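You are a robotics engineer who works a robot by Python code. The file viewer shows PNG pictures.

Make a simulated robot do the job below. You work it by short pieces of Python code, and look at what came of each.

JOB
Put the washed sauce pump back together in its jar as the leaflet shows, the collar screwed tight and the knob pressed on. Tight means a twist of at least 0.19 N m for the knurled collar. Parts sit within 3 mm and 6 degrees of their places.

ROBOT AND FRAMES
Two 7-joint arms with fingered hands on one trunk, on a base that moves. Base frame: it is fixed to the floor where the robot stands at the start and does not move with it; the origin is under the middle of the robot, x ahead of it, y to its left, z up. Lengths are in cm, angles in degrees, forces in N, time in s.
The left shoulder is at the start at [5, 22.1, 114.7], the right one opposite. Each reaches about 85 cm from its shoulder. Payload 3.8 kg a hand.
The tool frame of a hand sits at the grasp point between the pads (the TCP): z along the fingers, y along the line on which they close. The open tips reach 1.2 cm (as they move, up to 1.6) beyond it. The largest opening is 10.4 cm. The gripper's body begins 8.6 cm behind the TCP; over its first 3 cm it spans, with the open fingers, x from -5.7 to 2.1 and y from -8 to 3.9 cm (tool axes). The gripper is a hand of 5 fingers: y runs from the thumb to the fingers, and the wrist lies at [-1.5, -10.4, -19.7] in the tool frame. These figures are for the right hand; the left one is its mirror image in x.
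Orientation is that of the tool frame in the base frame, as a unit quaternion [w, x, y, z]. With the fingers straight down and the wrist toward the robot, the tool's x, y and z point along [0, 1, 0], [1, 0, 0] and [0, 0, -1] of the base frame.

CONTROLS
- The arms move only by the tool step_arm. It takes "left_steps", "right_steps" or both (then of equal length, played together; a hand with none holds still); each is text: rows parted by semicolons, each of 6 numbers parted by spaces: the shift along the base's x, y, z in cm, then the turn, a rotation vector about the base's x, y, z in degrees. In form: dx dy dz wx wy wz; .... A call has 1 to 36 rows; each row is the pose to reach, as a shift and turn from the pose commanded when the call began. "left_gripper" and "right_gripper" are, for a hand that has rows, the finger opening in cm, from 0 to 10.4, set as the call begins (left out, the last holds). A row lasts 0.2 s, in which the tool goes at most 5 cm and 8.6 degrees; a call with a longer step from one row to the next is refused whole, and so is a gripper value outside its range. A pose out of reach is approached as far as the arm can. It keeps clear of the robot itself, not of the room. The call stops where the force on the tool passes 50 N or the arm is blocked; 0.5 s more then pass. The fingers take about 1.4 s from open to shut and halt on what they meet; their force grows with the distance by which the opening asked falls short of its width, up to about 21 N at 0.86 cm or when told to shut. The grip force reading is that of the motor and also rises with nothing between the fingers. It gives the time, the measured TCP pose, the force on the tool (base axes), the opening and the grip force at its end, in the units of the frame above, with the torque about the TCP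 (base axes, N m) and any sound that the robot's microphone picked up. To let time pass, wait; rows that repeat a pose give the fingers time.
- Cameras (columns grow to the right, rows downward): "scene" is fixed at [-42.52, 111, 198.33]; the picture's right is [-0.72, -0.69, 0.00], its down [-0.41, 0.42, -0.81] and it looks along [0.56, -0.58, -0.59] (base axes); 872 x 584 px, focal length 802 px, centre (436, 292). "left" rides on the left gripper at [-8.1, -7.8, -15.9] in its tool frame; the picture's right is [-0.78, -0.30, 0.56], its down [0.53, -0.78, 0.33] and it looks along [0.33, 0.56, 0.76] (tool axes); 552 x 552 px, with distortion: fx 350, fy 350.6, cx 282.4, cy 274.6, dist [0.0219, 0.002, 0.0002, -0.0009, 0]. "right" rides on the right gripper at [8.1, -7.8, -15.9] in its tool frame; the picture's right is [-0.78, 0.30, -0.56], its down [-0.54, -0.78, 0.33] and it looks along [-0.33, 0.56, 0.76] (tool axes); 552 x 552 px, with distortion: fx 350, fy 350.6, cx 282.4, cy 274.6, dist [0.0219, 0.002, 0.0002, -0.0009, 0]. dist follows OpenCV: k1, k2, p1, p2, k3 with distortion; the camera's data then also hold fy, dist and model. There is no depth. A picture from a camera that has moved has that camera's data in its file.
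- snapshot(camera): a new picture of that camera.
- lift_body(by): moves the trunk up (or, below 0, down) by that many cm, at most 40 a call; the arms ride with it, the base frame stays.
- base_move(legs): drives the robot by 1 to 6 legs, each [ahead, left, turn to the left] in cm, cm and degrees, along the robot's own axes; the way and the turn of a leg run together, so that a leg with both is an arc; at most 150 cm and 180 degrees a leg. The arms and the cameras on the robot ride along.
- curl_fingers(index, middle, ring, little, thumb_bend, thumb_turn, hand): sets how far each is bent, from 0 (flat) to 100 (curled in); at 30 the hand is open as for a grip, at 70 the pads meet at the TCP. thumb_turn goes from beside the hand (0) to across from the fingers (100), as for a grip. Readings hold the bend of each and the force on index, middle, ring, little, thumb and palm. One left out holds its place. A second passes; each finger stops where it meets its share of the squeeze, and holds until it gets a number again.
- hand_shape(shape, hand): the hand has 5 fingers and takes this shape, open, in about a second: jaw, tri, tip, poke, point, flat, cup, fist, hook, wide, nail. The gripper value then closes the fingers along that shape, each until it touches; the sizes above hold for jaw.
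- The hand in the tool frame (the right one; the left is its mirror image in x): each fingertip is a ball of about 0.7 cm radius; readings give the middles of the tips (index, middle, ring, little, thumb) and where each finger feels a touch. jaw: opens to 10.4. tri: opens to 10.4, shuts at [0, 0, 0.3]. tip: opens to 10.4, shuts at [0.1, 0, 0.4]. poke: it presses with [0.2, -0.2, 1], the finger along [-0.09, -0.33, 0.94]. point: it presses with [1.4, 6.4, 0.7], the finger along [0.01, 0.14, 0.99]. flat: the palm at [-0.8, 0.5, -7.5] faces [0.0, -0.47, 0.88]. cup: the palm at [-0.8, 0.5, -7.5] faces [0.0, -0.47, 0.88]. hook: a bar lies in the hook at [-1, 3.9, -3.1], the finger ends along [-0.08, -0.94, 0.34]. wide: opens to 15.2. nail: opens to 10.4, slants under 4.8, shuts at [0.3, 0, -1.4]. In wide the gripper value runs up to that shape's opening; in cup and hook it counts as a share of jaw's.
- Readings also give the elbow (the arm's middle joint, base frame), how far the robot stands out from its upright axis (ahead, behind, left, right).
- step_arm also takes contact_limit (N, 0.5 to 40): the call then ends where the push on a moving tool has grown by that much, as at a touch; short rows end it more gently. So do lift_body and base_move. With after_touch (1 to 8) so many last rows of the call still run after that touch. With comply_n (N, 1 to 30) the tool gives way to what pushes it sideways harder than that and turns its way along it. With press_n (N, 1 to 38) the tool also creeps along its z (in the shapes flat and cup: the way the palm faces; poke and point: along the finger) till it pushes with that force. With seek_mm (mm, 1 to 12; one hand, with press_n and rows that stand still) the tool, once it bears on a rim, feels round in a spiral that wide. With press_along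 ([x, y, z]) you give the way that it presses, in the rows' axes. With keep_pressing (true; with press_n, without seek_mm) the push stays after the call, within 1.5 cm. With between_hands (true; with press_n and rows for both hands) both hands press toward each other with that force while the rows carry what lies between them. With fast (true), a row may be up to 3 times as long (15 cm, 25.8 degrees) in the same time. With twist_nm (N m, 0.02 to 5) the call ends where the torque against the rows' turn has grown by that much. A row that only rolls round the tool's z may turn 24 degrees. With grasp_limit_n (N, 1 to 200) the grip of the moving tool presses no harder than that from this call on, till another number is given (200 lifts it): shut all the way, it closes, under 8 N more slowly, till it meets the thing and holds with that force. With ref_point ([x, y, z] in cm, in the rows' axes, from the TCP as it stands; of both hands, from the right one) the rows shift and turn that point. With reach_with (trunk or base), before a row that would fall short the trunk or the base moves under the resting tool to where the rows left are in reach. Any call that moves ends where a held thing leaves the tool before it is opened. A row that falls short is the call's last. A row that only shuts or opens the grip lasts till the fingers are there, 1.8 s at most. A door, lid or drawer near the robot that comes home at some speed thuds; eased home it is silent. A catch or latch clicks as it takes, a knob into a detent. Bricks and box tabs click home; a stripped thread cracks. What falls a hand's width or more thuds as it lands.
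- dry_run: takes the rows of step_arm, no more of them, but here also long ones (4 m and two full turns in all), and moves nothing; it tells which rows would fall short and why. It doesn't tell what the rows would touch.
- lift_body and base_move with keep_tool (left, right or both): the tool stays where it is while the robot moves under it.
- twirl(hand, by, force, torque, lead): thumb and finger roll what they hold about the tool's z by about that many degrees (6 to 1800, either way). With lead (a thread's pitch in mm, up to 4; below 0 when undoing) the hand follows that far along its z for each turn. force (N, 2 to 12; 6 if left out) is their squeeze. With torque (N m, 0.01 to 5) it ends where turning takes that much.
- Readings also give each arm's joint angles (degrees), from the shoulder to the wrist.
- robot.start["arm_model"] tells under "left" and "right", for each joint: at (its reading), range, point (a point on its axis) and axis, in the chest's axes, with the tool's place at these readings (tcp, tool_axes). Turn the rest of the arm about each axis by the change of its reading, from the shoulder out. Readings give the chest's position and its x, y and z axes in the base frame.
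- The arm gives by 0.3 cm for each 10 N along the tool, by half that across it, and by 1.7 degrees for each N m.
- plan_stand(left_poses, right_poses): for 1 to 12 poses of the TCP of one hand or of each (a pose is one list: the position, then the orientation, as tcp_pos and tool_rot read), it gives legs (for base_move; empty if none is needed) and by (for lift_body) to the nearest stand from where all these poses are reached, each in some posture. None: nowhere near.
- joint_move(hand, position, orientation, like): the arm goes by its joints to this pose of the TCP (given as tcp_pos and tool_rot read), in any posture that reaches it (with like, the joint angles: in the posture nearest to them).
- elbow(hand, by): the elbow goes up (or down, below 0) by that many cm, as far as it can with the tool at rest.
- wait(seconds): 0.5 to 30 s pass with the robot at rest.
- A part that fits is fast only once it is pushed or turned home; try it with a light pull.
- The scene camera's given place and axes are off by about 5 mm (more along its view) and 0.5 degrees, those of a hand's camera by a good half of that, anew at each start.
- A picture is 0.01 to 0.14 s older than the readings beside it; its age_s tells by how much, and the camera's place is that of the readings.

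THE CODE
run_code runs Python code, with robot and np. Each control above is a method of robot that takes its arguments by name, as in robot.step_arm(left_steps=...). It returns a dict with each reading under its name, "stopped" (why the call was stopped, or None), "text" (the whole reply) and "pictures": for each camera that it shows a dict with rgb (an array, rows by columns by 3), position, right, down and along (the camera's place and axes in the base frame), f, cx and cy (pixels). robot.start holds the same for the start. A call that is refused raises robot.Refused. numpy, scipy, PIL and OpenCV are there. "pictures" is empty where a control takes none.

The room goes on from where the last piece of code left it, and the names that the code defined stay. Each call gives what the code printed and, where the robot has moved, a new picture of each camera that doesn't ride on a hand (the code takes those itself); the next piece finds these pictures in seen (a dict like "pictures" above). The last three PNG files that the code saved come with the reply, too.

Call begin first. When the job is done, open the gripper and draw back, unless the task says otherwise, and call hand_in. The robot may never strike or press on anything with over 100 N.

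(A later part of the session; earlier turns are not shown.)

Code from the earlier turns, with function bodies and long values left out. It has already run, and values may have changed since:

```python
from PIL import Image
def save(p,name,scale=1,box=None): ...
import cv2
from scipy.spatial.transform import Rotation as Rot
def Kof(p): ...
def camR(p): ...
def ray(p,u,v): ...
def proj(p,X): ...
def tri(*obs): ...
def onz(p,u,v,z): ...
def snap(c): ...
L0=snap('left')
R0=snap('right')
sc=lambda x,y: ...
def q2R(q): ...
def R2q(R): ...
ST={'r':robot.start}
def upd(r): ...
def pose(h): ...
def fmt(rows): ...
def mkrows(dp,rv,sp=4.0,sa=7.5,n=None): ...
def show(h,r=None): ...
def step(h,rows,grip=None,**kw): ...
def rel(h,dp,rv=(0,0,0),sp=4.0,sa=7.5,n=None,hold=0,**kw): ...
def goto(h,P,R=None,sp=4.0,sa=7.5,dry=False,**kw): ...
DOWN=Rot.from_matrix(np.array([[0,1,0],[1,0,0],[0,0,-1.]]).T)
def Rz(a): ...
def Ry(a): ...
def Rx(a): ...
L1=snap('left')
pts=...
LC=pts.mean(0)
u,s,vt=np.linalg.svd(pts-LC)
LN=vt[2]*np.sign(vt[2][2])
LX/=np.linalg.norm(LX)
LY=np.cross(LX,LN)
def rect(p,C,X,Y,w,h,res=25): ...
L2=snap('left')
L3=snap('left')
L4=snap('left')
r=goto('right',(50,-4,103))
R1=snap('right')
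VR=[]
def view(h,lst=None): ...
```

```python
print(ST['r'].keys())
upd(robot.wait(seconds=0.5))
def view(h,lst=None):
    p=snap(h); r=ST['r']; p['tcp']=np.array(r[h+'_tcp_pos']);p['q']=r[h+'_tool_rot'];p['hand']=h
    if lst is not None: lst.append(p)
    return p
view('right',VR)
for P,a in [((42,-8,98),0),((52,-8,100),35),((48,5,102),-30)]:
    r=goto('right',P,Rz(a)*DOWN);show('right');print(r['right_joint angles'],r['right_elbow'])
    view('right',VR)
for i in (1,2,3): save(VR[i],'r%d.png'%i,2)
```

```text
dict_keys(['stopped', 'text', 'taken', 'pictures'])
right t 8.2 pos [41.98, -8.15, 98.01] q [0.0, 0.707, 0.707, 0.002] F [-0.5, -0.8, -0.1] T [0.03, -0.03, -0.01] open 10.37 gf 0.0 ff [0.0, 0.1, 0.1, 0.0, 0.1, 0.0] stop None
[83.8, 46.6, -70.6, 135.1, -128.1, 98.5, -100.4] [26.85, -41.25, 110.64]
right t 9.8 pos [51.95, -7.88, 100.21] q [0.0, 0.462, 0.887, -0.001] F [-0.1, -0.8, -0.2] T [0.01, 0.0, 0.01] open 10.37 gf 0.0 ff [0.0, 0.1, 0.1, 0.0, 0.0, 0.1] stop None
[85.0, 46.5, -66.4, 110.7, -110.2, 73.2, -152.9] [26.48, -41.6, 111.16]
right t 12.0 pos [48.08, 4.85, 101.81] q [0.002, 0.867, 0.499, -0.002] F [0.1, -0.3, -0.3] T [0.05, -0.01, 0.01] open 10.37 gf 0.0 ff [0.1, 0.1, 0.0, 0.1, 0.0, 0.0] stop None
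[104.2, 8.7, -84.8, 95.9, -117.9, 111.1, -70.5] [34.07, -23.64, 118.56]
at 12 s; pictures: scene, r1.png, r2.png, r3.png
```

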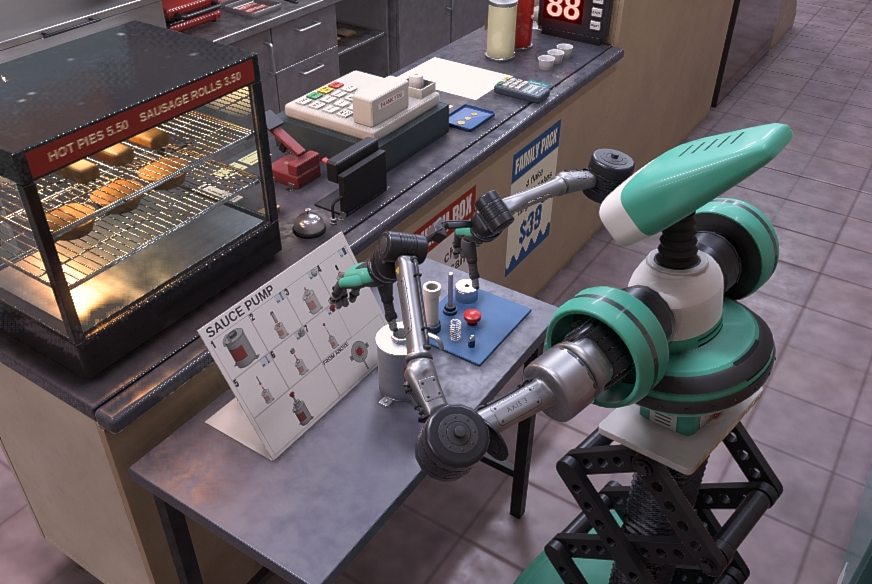

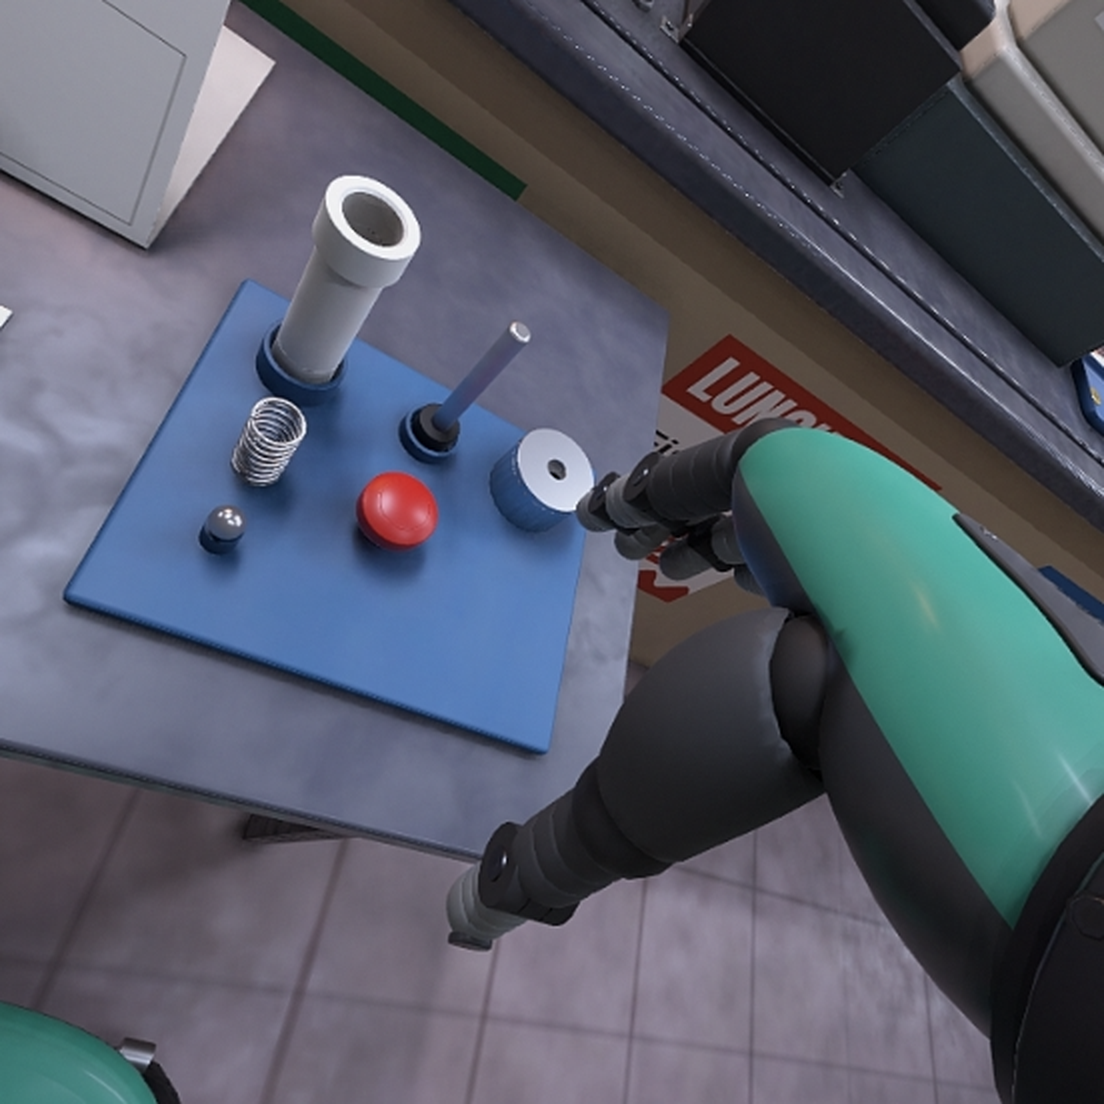

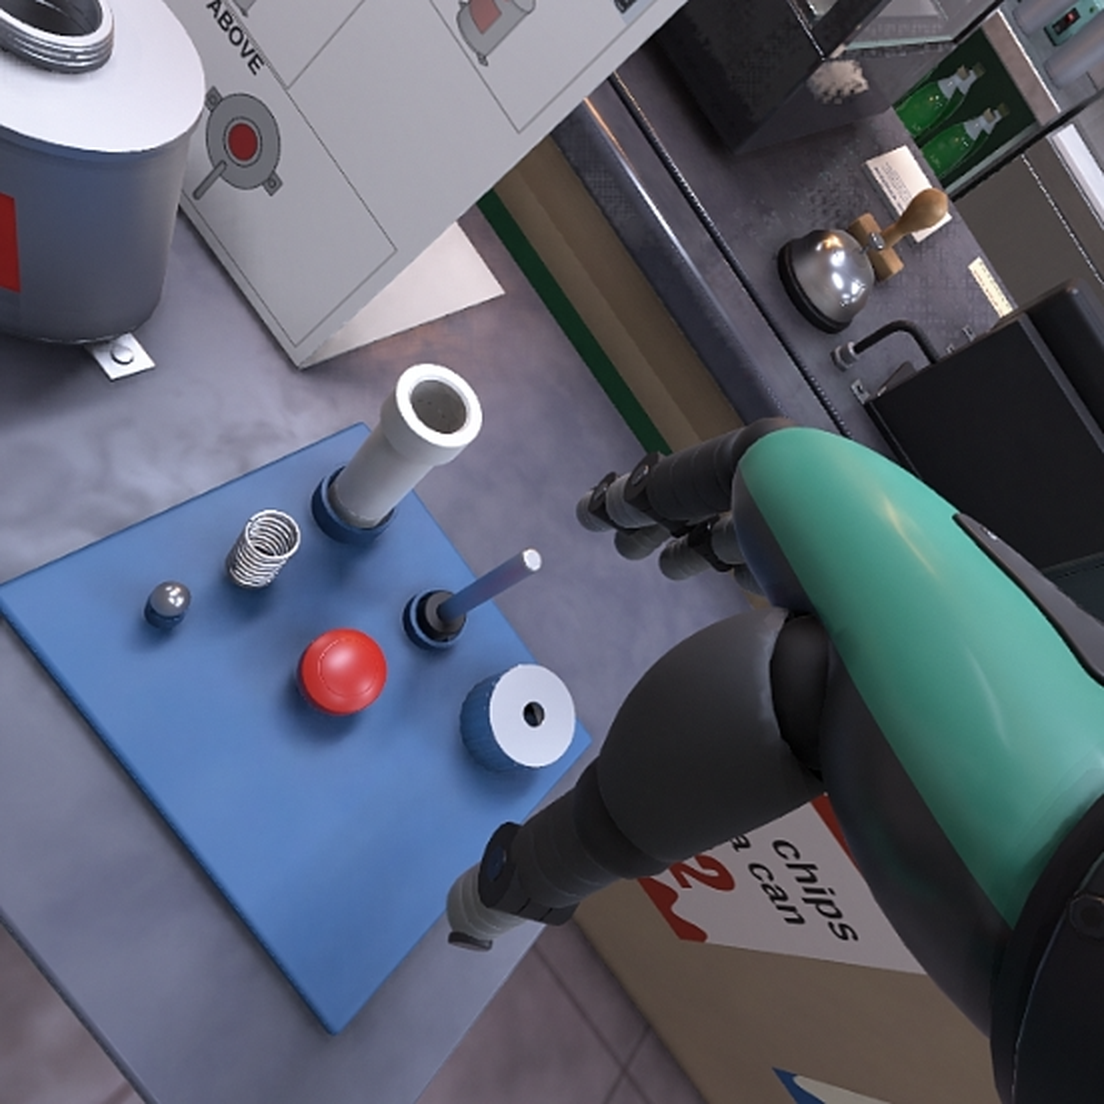

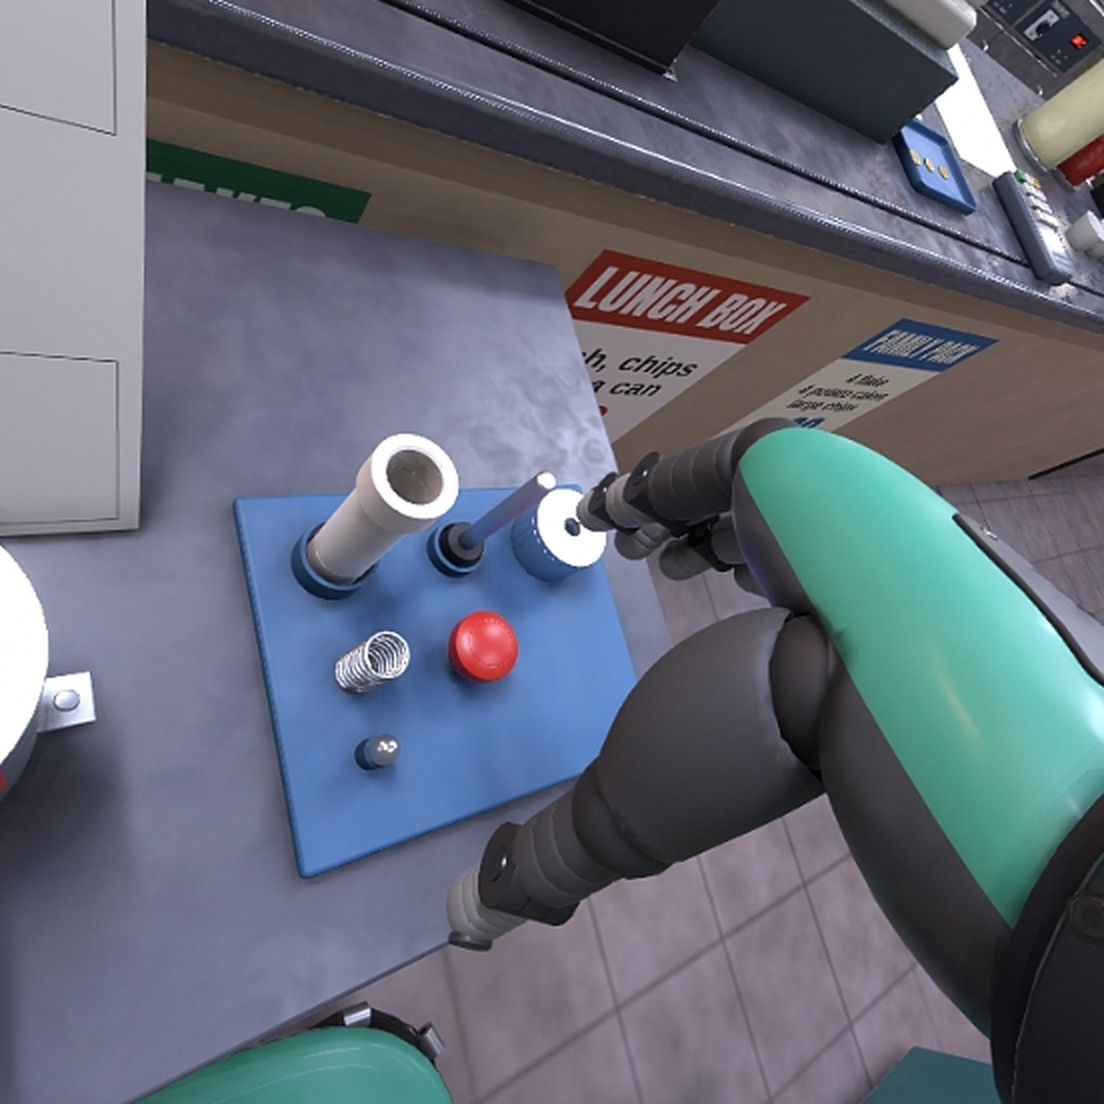

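```python
from scipy.optimize import least_squares
h2=lambda x,y,s=2:((x+.5)/s-.5,(y+.5)/s-.5)
F={'cyl':{0:(331,460),1:(373,218),2:(439,405),3:(415,476)},
'rod':{0:(480,542),1:(520,332),2:(532,560),3:(546,481)},
'col':{0:(524,633),1:(557,468),2:(534,713),3:(572,526)},
'ball':{0:(190,740),1:(227,523),2:(172,599),3:(382,750)},
'spr':{0:(241,640),1:(277,421),2:(274,534),3:(386,655)},
'knob':{0:(363,699),1:(398,511),2:(343,671),3:(484,646)},
'mnl':{0:(25,833),1:(65,597),3:(302,876)},
'mfl':{0:(217,462),1:(246,281),2:(363,424),3:(236,499)},
'lb':{0:(250,220),1:(275,62),2:(504,293)},
'f1':{0:(153,280),1:(186,56),2:(398,249),3:(117,361)},
'f2':{0:(220,95),2:(519,132),3:(115,134)},
'bolt':{2:(122,353),3:(66,699)}}
for k,o in F.items(): print(k,*tri(*[(VR[i],*h2(*uv)) for i,uv in o.items()]))
def corr(p,c):
    q=dict(p);M=camR(p); q['position']=np.array(p['position'])+M@c[:3]; M2=M@Rot.from_rotvec(c[3:6],degrees=True).as_matrix()
    q['right'],q['down'],q['along']=M2.T; return q
def fitmount(views,tracks,sp=0.25,sa=0.3):
    def res(c):
        vs=[corr(p,c) for p in views];out=[]
        for o in tracks:
            X,_=tri(*[(vs[i],*uv) for i,uv in o.items()])
            for i,uv in o.items(): out+=list((proj(vs[i],X)-uv)/0.5)
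        return np.r_[out,c[:3]/sp,c[3:]/sa]
    s=least_squares(res,np.zeros(6),loss='soft_l1',diff_step=None,x_scale=1,method='trf',jac='3-point')
    print('rms before',np.std(res(np.zeros(6)))*.5,'after',np.std(s.fun)*.5,'sd',np.sqrt(np.diag(np.linalg.inv(s.jac.T@s.jac))))
    return s.x
TR=[{i:h2(*uv) for i,uv in o.items()} for o in F.values()]
CR=fitmount(VR,TR);print(CR)
for k,o in F.items(): print(k,*tri(*[(corr(VR[i],CR),*h2(*uv)) for i,uv in o.items()]))
```

```text
cyl [59.16  3.82 91.44] [0.05 0.08 0.05 0.02]
rod [60.53 -4.04 90.39] [0.05 0.06 0.05 0.02]
col [ 61.59 -11.2   82.82] [0.04 0.07 0.04 0.02]
ball [48.48  1.92 81.1 ] [0.04 0.09 0.1  0.1 ]
spr [52.82  2.59 83.92] [0.01 0.06 0.1  0.05]
knob [53.79 -4.43 81.42] [0.05 0.08 0.06 0.02]
mnl [42.98  5.32 78.58] [0.03 0.05 0.03]
mfl [62.72  8.72 78.74] [0.05 0.06 0.08 0.03]
lb [79.57 16.43 78.3 ] [0.06 0.08 0.03]
f1 [65.07 14.83 86.7 ] [0.04 0.1  0.11 0.06]
f2 [69.38 15.58 94.44] [0.02 0.03 0.05]
bolt [52.12 15.46 78.81] [0.04 0.04]
rms before 0.43768289146485606 after 0.2731960005948932 sd [0.19 0.13 0.23 0.16 0.17 0.11]
[-0.12  0.07 -0.11  0.08 -0.04 -0.24]
cyl [59.12  3.96 91.25] [0.05 0.02 0.   0.05]
rod [60.55 -3.96 90.19] [0.04 0.01 0.02 0.04]
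col [ 61.65 -11.19  82.56] [0.05 0.01 0.02 0.05]
ball [48.37  1.98 80.85] [0.02 0.02 0.04 0.05]
spr [52.74  2.68 83.68] [0.03 0.05 0.06 0.01]
knob [53.75 -4.39 81.16] [0.03 0.03 0.01 0.05]
mnl [42.83  5.39 78.4 ] [0.04 0.02 0.02]
mfl [62.68  8.89 78.45] [0.07 0.05 0.05 0.07]
lb [79.58 16.71 78.01] [0.04 0.05 0.04]
f1 [65.01 15.05 86.47] [0.04 0.05 0.07 0.01]
f2 [69.36 15.82 94.24] [0.   0.01 0.  ]
bolt [52.   15.62 78.44] [0. 0.]
at 12 s; pictures: none, as the robot has not moved
```

```python
r=goto('left',(38,48,112));show('left')
r=upd(robot.lift_body(by=8));show('left');show('right');print(r['chest position'],r['robot x, y, heading'])
for P,a in [((50.7,21.9,112),30),((50.7,21.9,95),30),((50.7,21.9,98),80),((50.7,21.9,98),-10)]:
    print(P,a,goto('right',P,Rz(a)*DOWN,dry=True))
```

```text
left t 13.6 pos [37.93, 47.93, 112.01] q [0.003, 0.707, 0.707, 0.0] F [0.8, -0.3, -0.9] T [-0.01, 0.02, -0.04] open 10.35 gf 0.1 ff [0.0, 0.1, 0.0, 0.1, 0.0, 0.1] stop None
left t 15.2 pos [38.12, 47.86, 120.01] q [0.0, 0.707, 0.708, 0.002] F [0.2, -0.5, -0.2] T [0.0, -0.02, -0.03] open 10.35 gf 0.0 ff [0.0, 0.0, 0.1, 0.0, 0.0, 0.1] stop None
right t 15.2 pos [48.0, 4.88, 109.8] q [0.001, 0.865, 0.501, -0.004] F [0.8, -0.4, -0.6] T [0.0, -0.01, 0.02] open 10.37 gf 0.0 ff [0.1, 0.0, 0.0, 0.0, 0.0, 0.0] stop None
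[-1.08, -0.05, 123.13] [-0.29, -0.05, 0.1]
(50.7, 21.9, 112) 30 every row is in reach
right fingertips at the last pose, as now bent (base frame): [[55.4, 25.3, 111.8], [56.4, 23.9, 111.7], [57.2, 22.4, 112.1], [57.8, 21.0, 114.0], [45.6, 19.0, 111.9]]
(50.7, 21.9, 95) 30 every row is in reach
right fingertips at the last pose, as now bent (base frame): [[55.4, 25.3, 94.8], [56.4, 23.9, 94.7], [57.2, 22.4, 95.1], [57.8, 21.0, 97.0], [45.6, 19.0, 94.9]]
(50.7, 21.9, 98) 80 right hand would fall short: row 13, 14, 15 (row 13: joint 7 at its end (1 is at the shoulder); short by 0.5 cm and 3.0 degrees; another posture of the arm reaches the last pose; with reach_with the robot looks for a place from which the rows are in reach)
right fingertips at the last pose, as now bent (base frame): [[51.1, 27.7, 97.8], [52.8, 27.5, 97.7], [54.5, 27.2, 98.1], [55.9, 26.8, 100.0], [49.7, 16.1, 97.9]]
(50.7, 21.9, 98) -10 every row is in reach
right fingertips at the last pose, as now bent (base frame): [[56.5, 21.5, 97.8], [56.3, 19.8, 97.7], [56.0, 18.1, 98.1], [55.5, 16.7, 100.0], [44.9, 23.0, 97.9]]
at 15 s; pictures: scene
```

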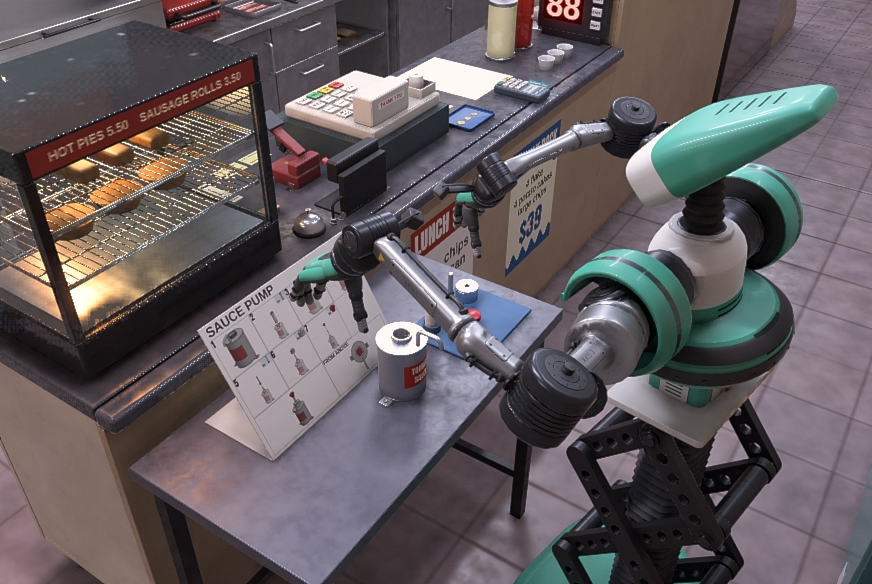

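```python
VJ=[]
for P,a in [((46,19,104),0),((49,14,102),35),((44,22,103),-25)]:
    r=goto('right',P,Rz(a)*DOWN);show('right');print(r['right_joint angles'],r['right_elbow'])
    view('right',VJ)
for i in range(3): save(VJ[i],'r%d.png'%i,2)
```

```text
right t 16.5 pos [45.89, 19.15, 103.93] q [0.0, 0.708, 0.706, -0.001] F [-0.5, 0.8, -0.2] T [-0.02, 0.03, 0.0] open 10.37 gf 0.2 ff [0.1, 0.1, 0.0, 0.0, 0.0, 0.0] stop None
[98.1, -8.2, -92.9, 79.8, -121.9, 86.7, -90.2] [31.45, -15.03, 125.22]
right t 17.9 pos [49.16, 13.87, 102.04] q [-0.003, 0.46, 0.888, 0.002] F [-0.5, 0.0, 0.4] T [0.0, 0.02, 0.0] open 10.37 gf 0.1 ff [0.0, 0.0, 0.0, 0.0, 0.1, 0.0] stop None
[94.8, 11.2, -93.4, 89.7, -116.6, 60.9, -128.6] [32.09, -25.05, 123.23]
right t 20.2 pos [44.1, 21.76, 103.05] q [-0.001, 0.839, 0.543, -0.001] F [0.3, 0.4, 0.5] T [0.02, 0.01, 0.0] open 10.37 gf 0.1 ff [0.0, 0.0, 0.0, 0.1, 0.0, 0.0] stop None
[95.8, -23.5, -92.7, 62.0, -121.5, 99.8, -72.9] [28.31, -7.63, 124.07]
at 20 s; pictures: scene, r0.png, r1.png, r2.png
```

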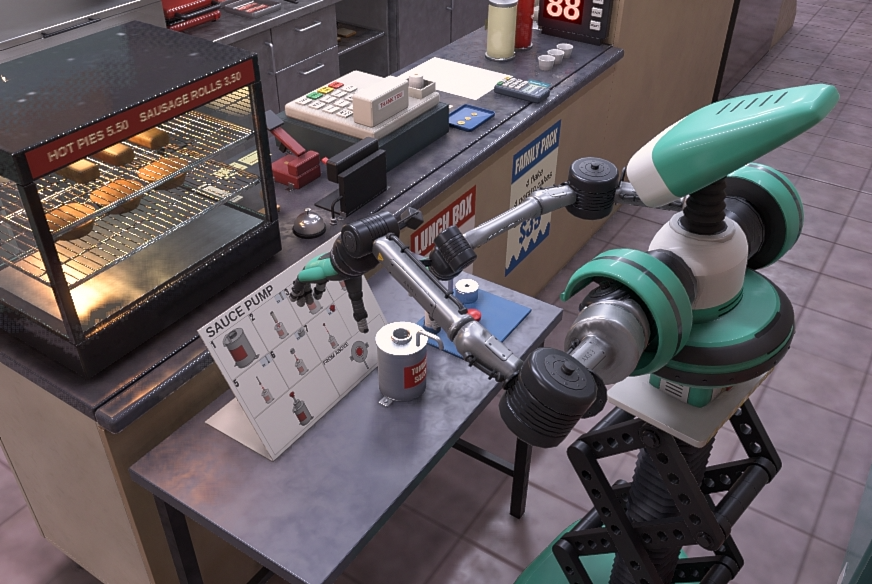

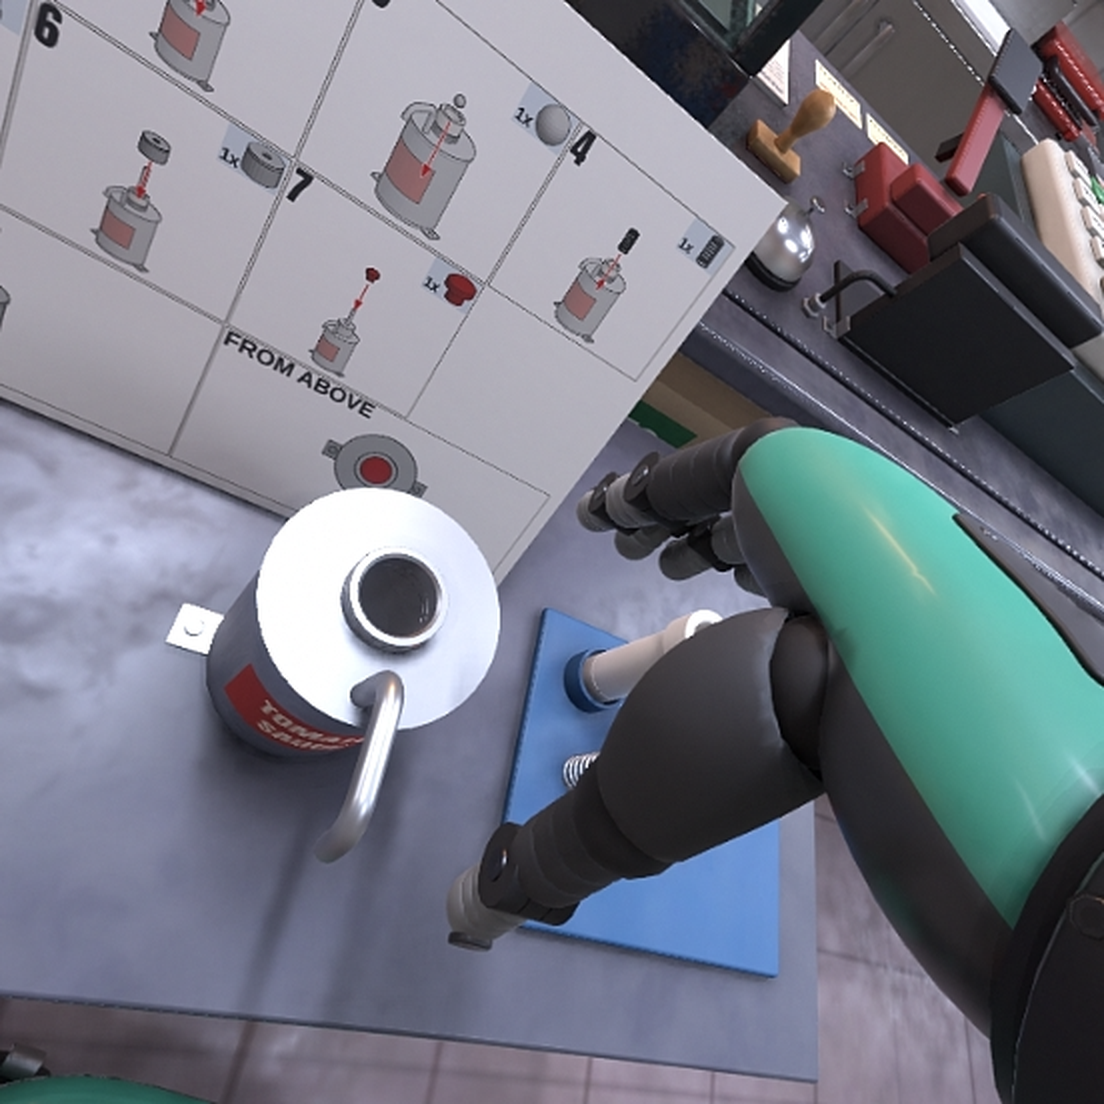

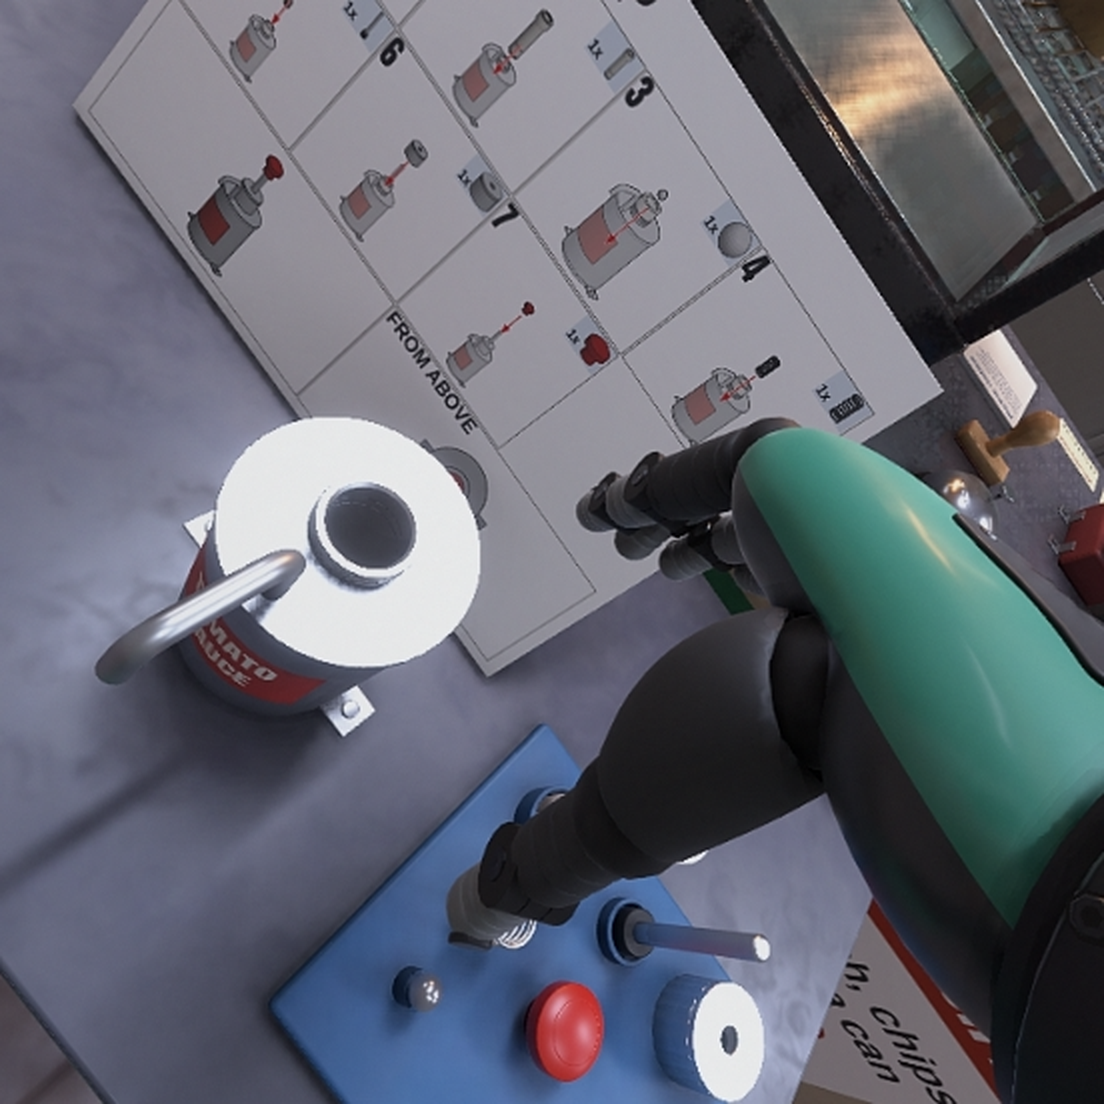

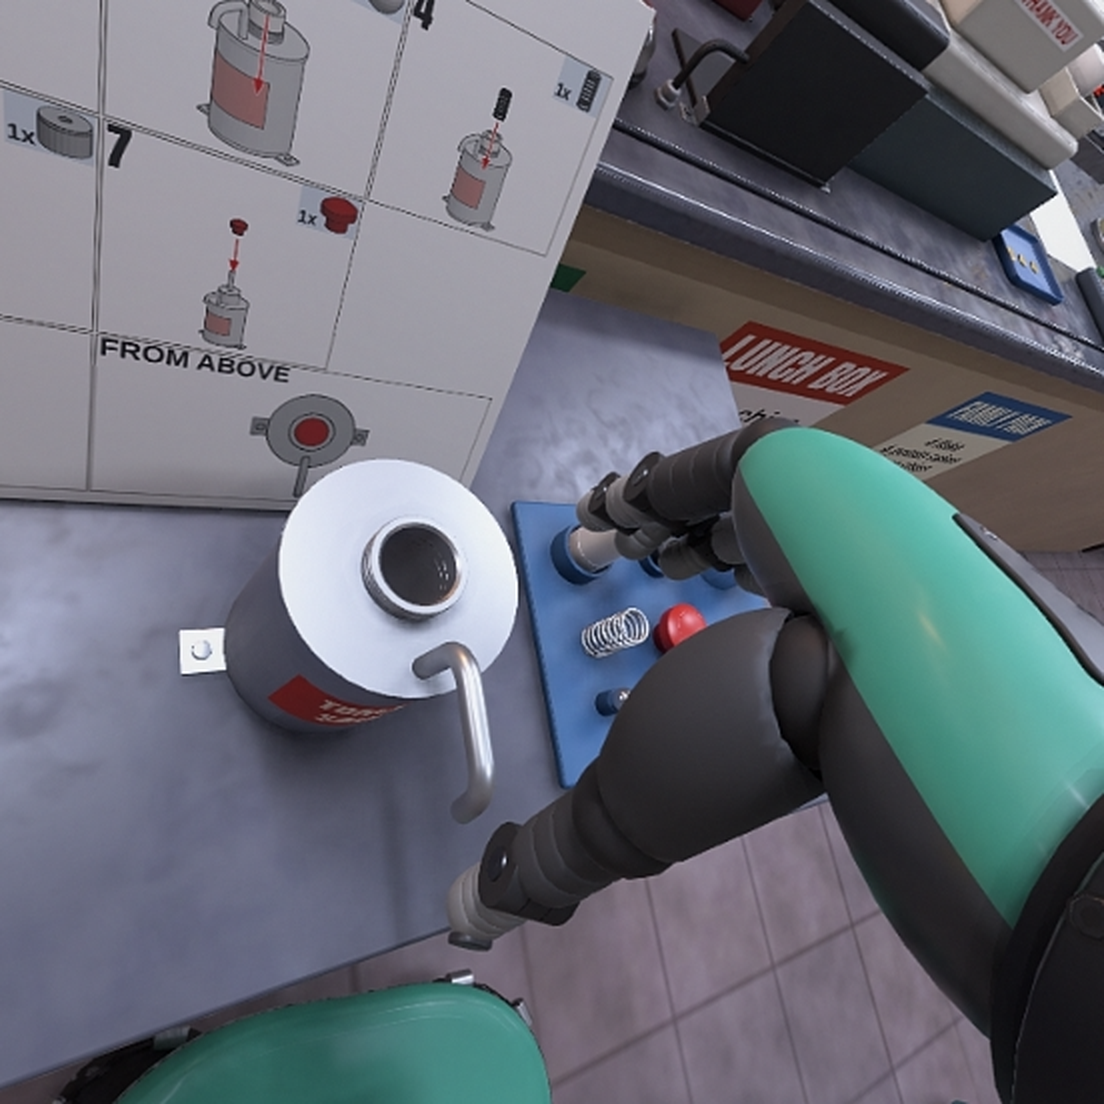

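```python
sift=cv2.SIFT_create(contrastThreshold=0.02)
def feats(p,hand):
    if 'kp' in p: return
    g=cv2.cvtColor(p['rgb'],cv2.COLOR_RGB2GRAY)
    m=np.full(g.shape,255,np.uint8)
    poly=np.array([(560,480),(780,400),(1104,640),(1104,1104),(960,1104),(800,820),(480,970),(430,930),(440,860),(640,620)])/2
    if hand=='left': poly[:,0]=565-poly[:,0]; poly[:,0]=np.where(poly[:,0]<20,0,poly[:,0]); poly[:,1]-=5
    cv2.fillPoly(m,[poly.astype(np.int32)],0)
    k,d=sift.detectAndCompute(g,m)
    uv=np.array([x.pt for x in k])-0.25
    p['kp']=cv2.undistortPoints(uv[:,None,:],Kof(p),np.array(p['dist'],float))[:,0,:];p['de']=d;p['ks']=np.array([x.size for x in k])
def epi(pa,pb,a,b):
    da=np.c_[a,np.ones(len(a))]@camR(pa).T;db=np.c_[b,np.ones(len(b))]@camR(pb).T
    t=np.array(pb['position'])-pa['position']
    na=np.cross(t,da);nb=np.cross(t,db);e=(na*db).sum(1)
    la=(na@camR(pb))[:,:2];lb=(nb@camR(pa))[:,:2]
    return 350*e/np.sqrt((la**2).sum(1)+(lb**2).sum(1))
def pairs(views):
    out=[];bf=cv2.BFMatcher()
    for p in views: feats(p,p['hand'])
    for i in range(len(views)):
        for j in range(i):
            a,b=views[i],views[j]
            if np.linalg.norm(a['position']-b['position'])<3: continue
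            ms=[m for m,n in bf.knnMatch(a['de'],b['de'],k=2) if m.distance<0.7*n.distance and a['ks'][m.queryIdx]<10]
            if len(ms)<8: continue
            A=a['kp'][[m.queryIdx for m in ms]];B=b['kp'][[m.trainIdx for m in ms]]
            ok=abs(epi(a,b,A,B))<6
            if ok.sum()>=8: out.append((i,j,A[ok],B[ok]))
    return out
for p in (L0,L1,L2,L3,L4): p['hand']='left'
R0['hand']='right'
ALL=VR+VJ+[R0,L0,L1,L2,L3,L4]
def calib(ALL):
    PP=pairs(ALL);print(len(PP),sum(len(x[2]) for x in PP))
    def res(c):
        vs=[corr(p,c[:6] if p['hand']=='right' else c[6:]) for p in ALL]
        return np.r_[np.concatenate([epi(vs[i],vs[j],A,B) for i,j,A,B in PP])/0.5,c/np.array([.2,.2,.2,.25,.25,.25]*2)]
    s=least_squares(res,np.zeros(12),loss='cauchy')
    print('med before',np.median(abs(res(np.zeros(12))))*.5,'after',np.median(abs(s.fun))*.5,'sd',np.sqrt(np.diag(np.linalg.inv(s.jac.T@s.jac))))
    return s.x[:6],s.x[6:]
CR,CL=calib(ALL);print(CR,CL)
```

```text
47 2559
med before 0.6079989499988724 after 0.35791118791027204 sd [0.84 0.51 1.16 0.06 0.05 0.04 0.86 0.5  1.15 0.03 0.03 0.02]
[ 15.93  -9.6  -22.45  -0.    -0.06  -0.04] [-16.27  -9.43 -22.16  -0.07   0.     0.12]
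at 20 s; pictures: none, as the robot has not moved
```

```python
def calib(ALL):
    PP=pairs(ALL);print(len(PP),sum(len(x[2]) for x in PP))
    def raw(c):
        vs=[corr(p,c[:6] if p['hand']=='right' else c[6:]) for p in ALL]
        return np.concatenate([epi(vs[i],vs[j],A,B) for i,j,A,B in PP])
    def res(c):
        e=raw(c)/0.5
        return np.r_[0.4*np.sign(e)*np.sqrt(np.log1p(e*e)),c/np.array([.2,.2,.2,.25,.25,.25]*2)]
    s=least_squares(res,np.zeros(12))
    print('med before',np.median(abs(raw(np.zeros(12)))),'after',np.median(abs(raw(s.x))),'sd',np.sqrt(np.diag(np.linalg.inv(s.jac.T@s.jac))))
    return s.x[:6],s.x[6:]
CR,CL=calib(ALL);print(CR,CL)
def cc(p): return corr(p,CR if p['hand']=='right' else CL)
for k,o in F.items(): print(k,*tri(*[(cc(VR[i]),*h2(*uv)) for i,uv in o.items()]))
print('neck',tri((cc(VJ[0]),*h2(398,596)),(cc(VJ[1]),*h2(369,528)),(cc(VJ[2]),*h2(418,564))))
print('neckL',tri((cc(L4),*h2(966,502)),(cc(L0),*h2(777,547,1.6)),(cc(VJ[0]),*h2(398,596)),(cc(VJ[1]),*h2(369,528)),(cc(VJ[2]),*h2(418,564))))
```

```text
47 2559
med before 0.6103552035028424 after 0.40447141711725115 sd [0.11 0.08 0.12 0.09 0.1  0.07 0.09 0.07 0.11 0.05 0.06 0.04]
[-0.05  0.05 -0.24 -0.04 -0.15 -0.07] [ 0.21  0.2  -0.13 -0.13 -0.13  0.14]
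cyl [59.11  3.96 91.27] [0.06 0.02 0.02 0.04]
rod [60.52 -3.98 90.18] [0.06 0.02 0.03 0.02]
col [ 61.61 -11.23  82.49] [0.07 0.04 0.04 0.04]
ball [48.31  2.03 80.82] [0.01 0.04 0.03 0.06]
spr [52.71  2.72 83.66] [0.04 0.03 0.06 0.01]
knob [53.7  -4.38 81.11] [0.05 0.02 0.02 0.03]
mnl [42.76  5.49 78.41] [0.07 0.05 0.03]
mfl [62.7   8.93 78.4 ] [0.09 0.03 0.05 0.07]
lb [79.66 16.73 77.97] [0.07 0.08 0.08]
f1 [65.06 15.1  86.48] [0.06 0.04 0.05 0.01]
f2 [69.46 15.85 94.24] [0.02 0.01 0.01]
bolt [52.   15.73 78.36] [0.01 0.01]
neck (array([50.85, 21.88, 92.54]), array([0.1 , 0.1 , 0.01]))
neckL (array([50.75, 21.85, 92.69]), array([0.12, 0.18, 0.13, 0.09, 0.09]))
at 20 s; pictures: none, as the robot has not moved
```

```python
from scipy.ndimage import map_coordinates, gaussian_filter
def circ(c,r,n=72,ax=None):
    t=np.linspace(0,2*np.pi,n,endpoint=False)
    P=np.c_[r*np.cos(t),r*np.sin(t),0*t]
    if ax is not None:
        P=P@Rot.align_vectors([ax],[[0,0,1]])[0].as_matrix().T
    return P+np.array(c)
def fitcirc(views,c,r,sign,w=2.5,it=3,fixz=False,fixr=False,thr=8,verbose=True):
    x=np.r_[c,r].astype(float)
    for k in range(it):
        E=[]
        for p in views:
            g=gaussian_filter(p['rgb'].astype(float).mean(2),0.6)
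            uv=proj(p,circ(x[:3],x[3]));uo=proj(p,circ(x[:3],x[3]*1.05));t=np.roll(uv,-1,0)-np.roll(uv,1,0)
            n=np.c_[t[:,1],-t[:,0]];n/=np.linalg.norm(n,axis=1)[:,None];n*=np.sign(((uo-uv)*n).sum(1))[:,None]
            s=np.arange(-w,w+.01,.1)
            Q=uv[:,None]+s[None,:,None]*n[:,None]
            f=lambda d:map_coordinates(g,[Q[...,1]+d*n[:,None,1],Q[...,0]+d*n[:,None,0]],order=3,mode='nearest')
            G=(f(.5)-f(-.5));G=abs(G) if sign==0 else G*sign
            j=G.argmax(1);ok=(G.max(1)>thr)&(j>0)&(j<len(s)-1)
            E.append((p,ok,Q[np.arange(len(j)),j],n))
        x0=x.copy()
        def res(y):
            return np.r_[np.concatenate([((proj(p,circ(y[:3],y[3]))-e)*n).sum(1)[ok] for p,ok,e,n in E]),(y[2]-c[2])*(1e3 if fixz else 1e-3),(y[3]-r)*(1e3 if fixr else 1e-3)]
        s=least_squares(res,x,loss='soft_l1',f_scale=0.4);x=s.x
    if verbose: print('circle',x,'n',[int(e[1].sum()) for e in E],'med',np.round(np.median(abs(s.fun)),2))
    return x
def overlay(p,curves,C,half=45,s=6,cols=None):
    u,v=proj(p,C);u0,v0=int(u-half),int(v-half)
    im=np.array(Image.fromarray(p['rgb']).crop((u0,v0,u0+2*half,v0+2*half)).resize((2*half*s,2*half*s),Image.BICUBIC))
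    for k,P in enumerate(curves):
        uv=(np.atleast_2d(proj(p,P))-[u0,v0]+.5)*s-.5
        col=[(0,255,0),(255,0,255),(255,200,0),(0,255,255)][k%4]
        for a in uv: cv2.circle(im,(int(round(a[0])),int(round(a[1]))),1,col,-1)
    return im
def tile(ims,name,nc=3):
    ims=list(ims)
    while len(ims)%nc and len(ims)>nc: ims.append(ims[0]*0)
    Image.fromarray(np.vstack([np.hstack(ims[i:i+nc]) for i in range(0,len(ims),nc)])).save(name)
vj=[cc(p) for p in VJ];vr=[cc(p) for p in VR]
NK=fitcirc(vj,(50.85,21.88,92.54),1.65,1,w=3)
LID=fitcirc(vj,(50.85,21.88,91.2),4.9,-1,w=5)
CY=fitcirc(vr,(59.11,3.96,91.27),1.9,-1);CYi=fitcirc(vr,(59.11,3.96,91.27),1.25,1)
CO=fitcirc(vr[:3],(61.61,-11.23,82.5),2.5,-1);COi=fitcirc(vr,(61.61,-11.23,82.5),.5,1,w=2)
RO=fitcirc(vr,(60.52,-3.98,90.18),.45,-1,w=2)
tile([overlay(p,[circ(NK[:3],NK[3]),circ(LID[:3],LID[3])],NK[:3],70,3) for p in vj]+[overlay(p,[circ(CY[:3],CY[3]),circ(CYi[:3],CYi[3])],CY[:3]-[0,0,5],70,3) for p in vr[1:]],'a.png')
```

```text
circle [50.83 21.88 92.77  1.83] n [72, 72, 72] med 0.59
circle [50.77 21.89 91.7   5.4 ] n [70, 70, 70] med 0.33
circle [59.12  3.93 91.35  2.05] n [72, 72, 72, 72] med 0.2
circle [59.11  3.93 91.23  1.34] n [72, 72, 72, 72] med 0.2
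circle [ 61.49 -11.24  82.56   2.78] n [72, 67, 72] med 0.19
circle [ 61.58 -11.27  82.44   0.67] n [72, 72, 72, 72] med 0.2
circle [60.49 -3.97 90.28  0.5 ] n [72, 72, 72, 72] med 0.3
at 20 s; pictures: a.png
```

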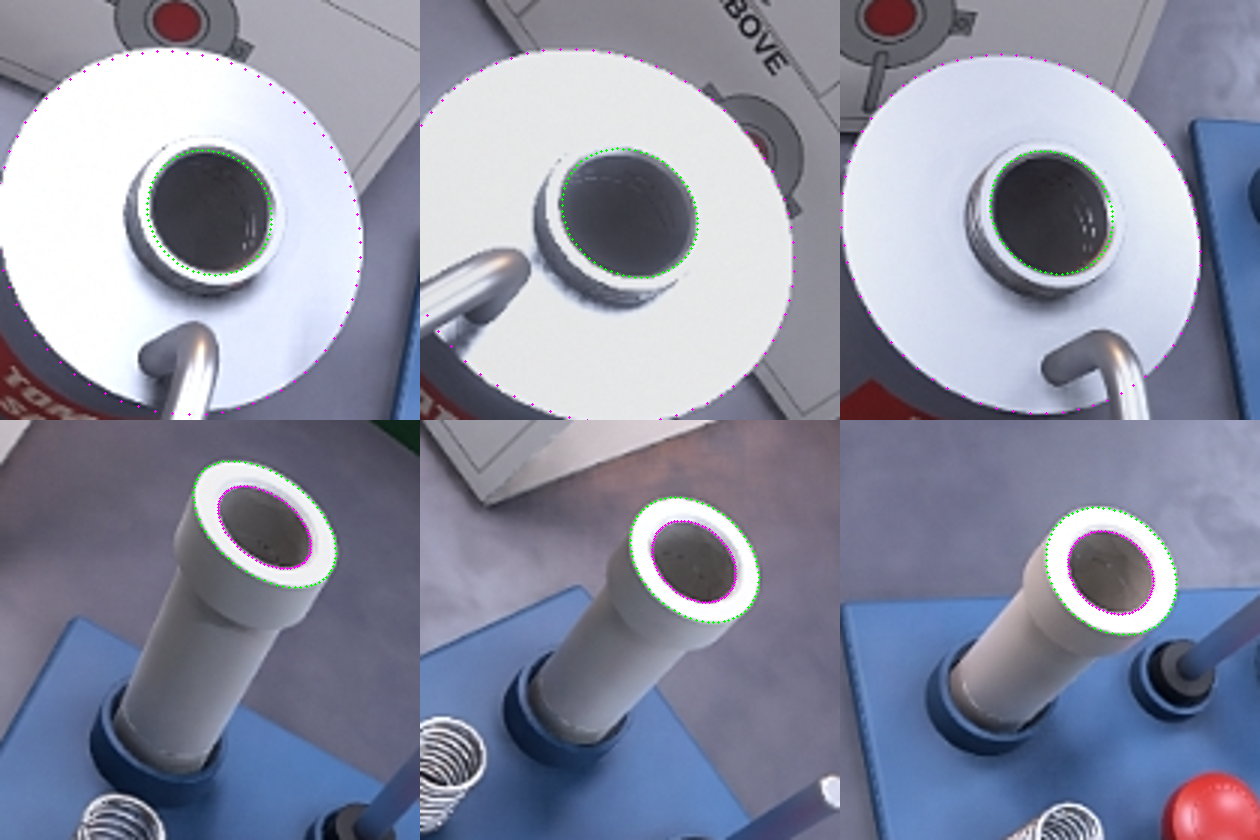

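```python
for n,o in {'base':[(363,694),(272,585),(426,667)],'bend':[(388,685),(287,564),(460,655)],'ebend':[(352,838),(130,647),(480,800)],'tip':[(328,850),(112,670),(463,811)]}.items():
    X,e=tri(*[(vj[i],*h2(*o[i])) for i in range(3)]);d=X[:2]-[50.8,21.88];print(n,X,e,'r',np.hypot(*d),'ang',np.degrees(np.arctan2(d[1],d[0]))%360)
c=np.array([59.12,3.93,0])
cur=[circ(c+[0,0,91.3],2.03,36),circ(c+[0,0,89.3],2.03,36),circ(c+[0,0,80.0],1.65,36),circ(c+[0,0,80.0],2.1,36)]
c=np.array([60.5,-3.97,0])
cur2=[circ(c+[0,0,90.25],.5,18),circ(c+[0,0,80.5],1.15,36),circ(c+[0,0,80.5],.5,18),circ(c+[0,0,79.3],1.6,36)]
tile([overlay(p,cur,(59.1,3.9,85),70,3) for p in vr[1:]]+[overlay(p,cur2,(60.5,-4,84),52,4)[:420,:420] if 0 else cv2.resize(overlay(p,cur2,(60.5,-4,84),52,4),(420,420)) for p in (vr[1],vr[2],vj[1])],'a.png')
```

```text
base [46.59 21.18 92.11] [0.11 0.09 0.02] r 4.2650264362132875 ang 189.47154586389144
bend [46.42 21.1  95.01] [0.12 0.14 0.06] r 4.446446730555446 ang 190.167029271097
ebend [41.27 20.22 95.43] [0.2  0.07 0.14] r 9.67255441441967 ang 189.8668944388032
tip [40.91 20.14 93.66] [0.07 0.09 0.03] r 10.041130379479009 ang 189.95723005266964
at 20 s; pictures: a.png
```

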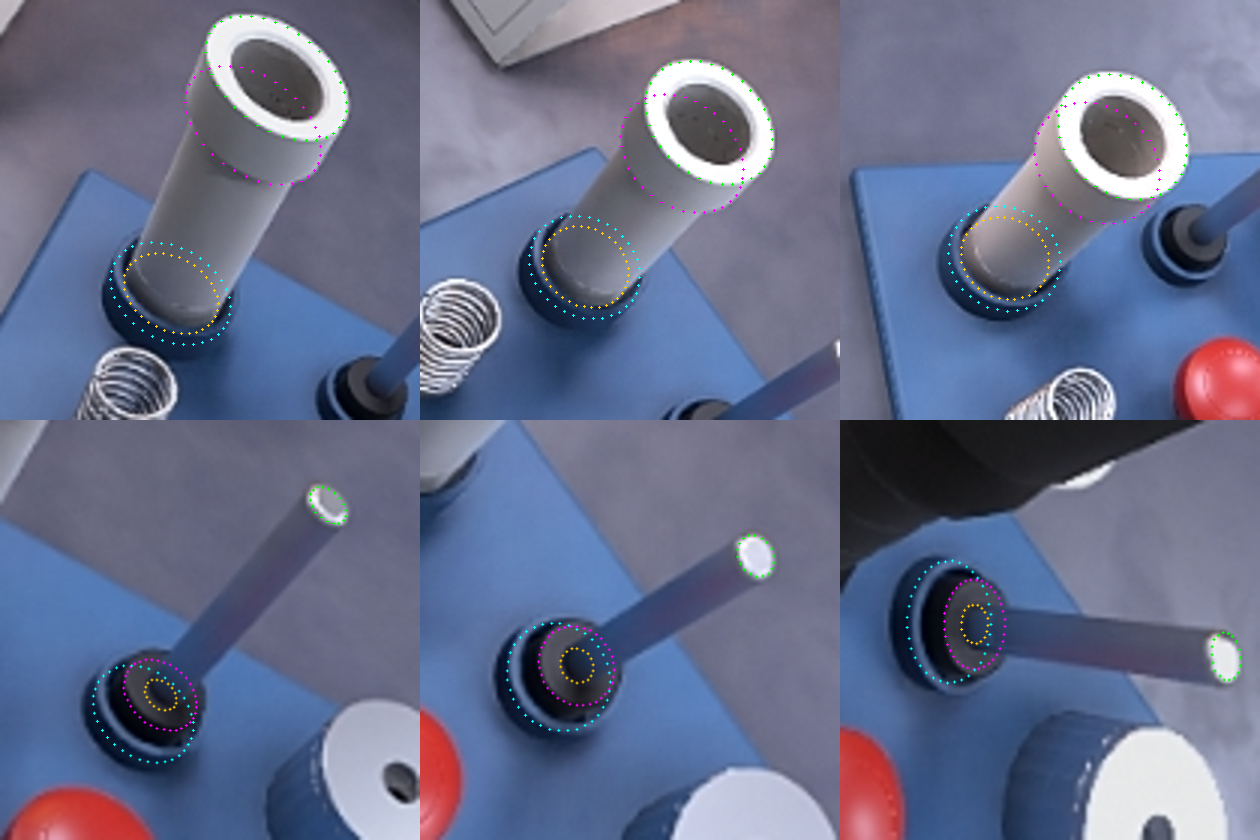

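```python
r=goto('right',(52,10,104),Rz(45)*DOWN);show('right')
r=upd(robot.hand_shape(shape='tri',hand='right'));print(r['right_fingertips'])
for g in (6.5,5.5,4.1,2,1):
    r=rel('right',(0,0,0),hold=2,grip=g);print(g,r['right_opening'],r['right_fingertips'])
r=goto('right',(59.1,3.9,99),Rz(45)*DOWN,grip=6.5);show('right');print(r['right_joint angles'])
p=view('right');save(p,'right.png',2)
```

```text
right t 22.8 pos [51.93, 10.05, 103.98] q [0.003, 0.38, 0.925, 0.003] F [-0.4, 0.3, 0.0] T [0.0, 0.02, -0.03] open 10.37 gf 0.2 ff [0.1, 0.1, 0.0, 0.0, 0.1, 0.0] stop None
[[0.76, 5.76, 0.28], [-0.88, 5.93, 0.38], [-2.44, -0.76, -5.15], [-3.64, -0.91, -5.5], [-0.1, -5.92, 0.24]]
6.5 6.5 [[0.97, 3.91, 0.4], [-0.88, 4.05, 0.37], [-2.52, -0.68, -5.51], [-3.66, -0.8, -6.3], [0.04, -4.12, 0.28]]
5.5 5.43 [[0.93, 3.52, 0.44], [-0.88, 3.39, 0.39], [-2.52, -0.68, -5.51], [-3.66, -0.8, -6.3], [-0.03, -3.51, 0.3]]
4.1 4.11 [[0.93, 2.73, 0.39], [-0.88, 2.74, 0.38], [-2.52, -0.68, -5.51], [-3.51, -0.77, -6.25], [0.02, -2.81, 0.35]]
2 1.87 [[0.88, 1.65, 0.45], [-0.99, 1.76, 0.29], [-2.52, -0.68, -5.51], [-3.69, -0.8, -6.12], [0.08, -1.85, 0.25]]
1 0.9 [[0.84, 1.21, 0.43], [-0.93, 1.21, 0.39], [-2.51, -0.73, -5.59], [-3.6, -0.84, -6.2], [0.03, -1.28, 0.29]]
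right t 32.2 pos [59.2, 3.76, 98.93] q [0.0, 0.381, 0.925, -0.003] F [0.4, 0.0, 0.0] T [0.03, 0.04, -0.02] open 6.54 gf 0.0 ff [0.1, 0.0, 0.0, 0.0, 0.0, 0.0] stop None
[88.7, 19.9, -89.9, 73.5, -100.6, 51.0, -168.9]
at 32 s; pictures: scene, right.png
```

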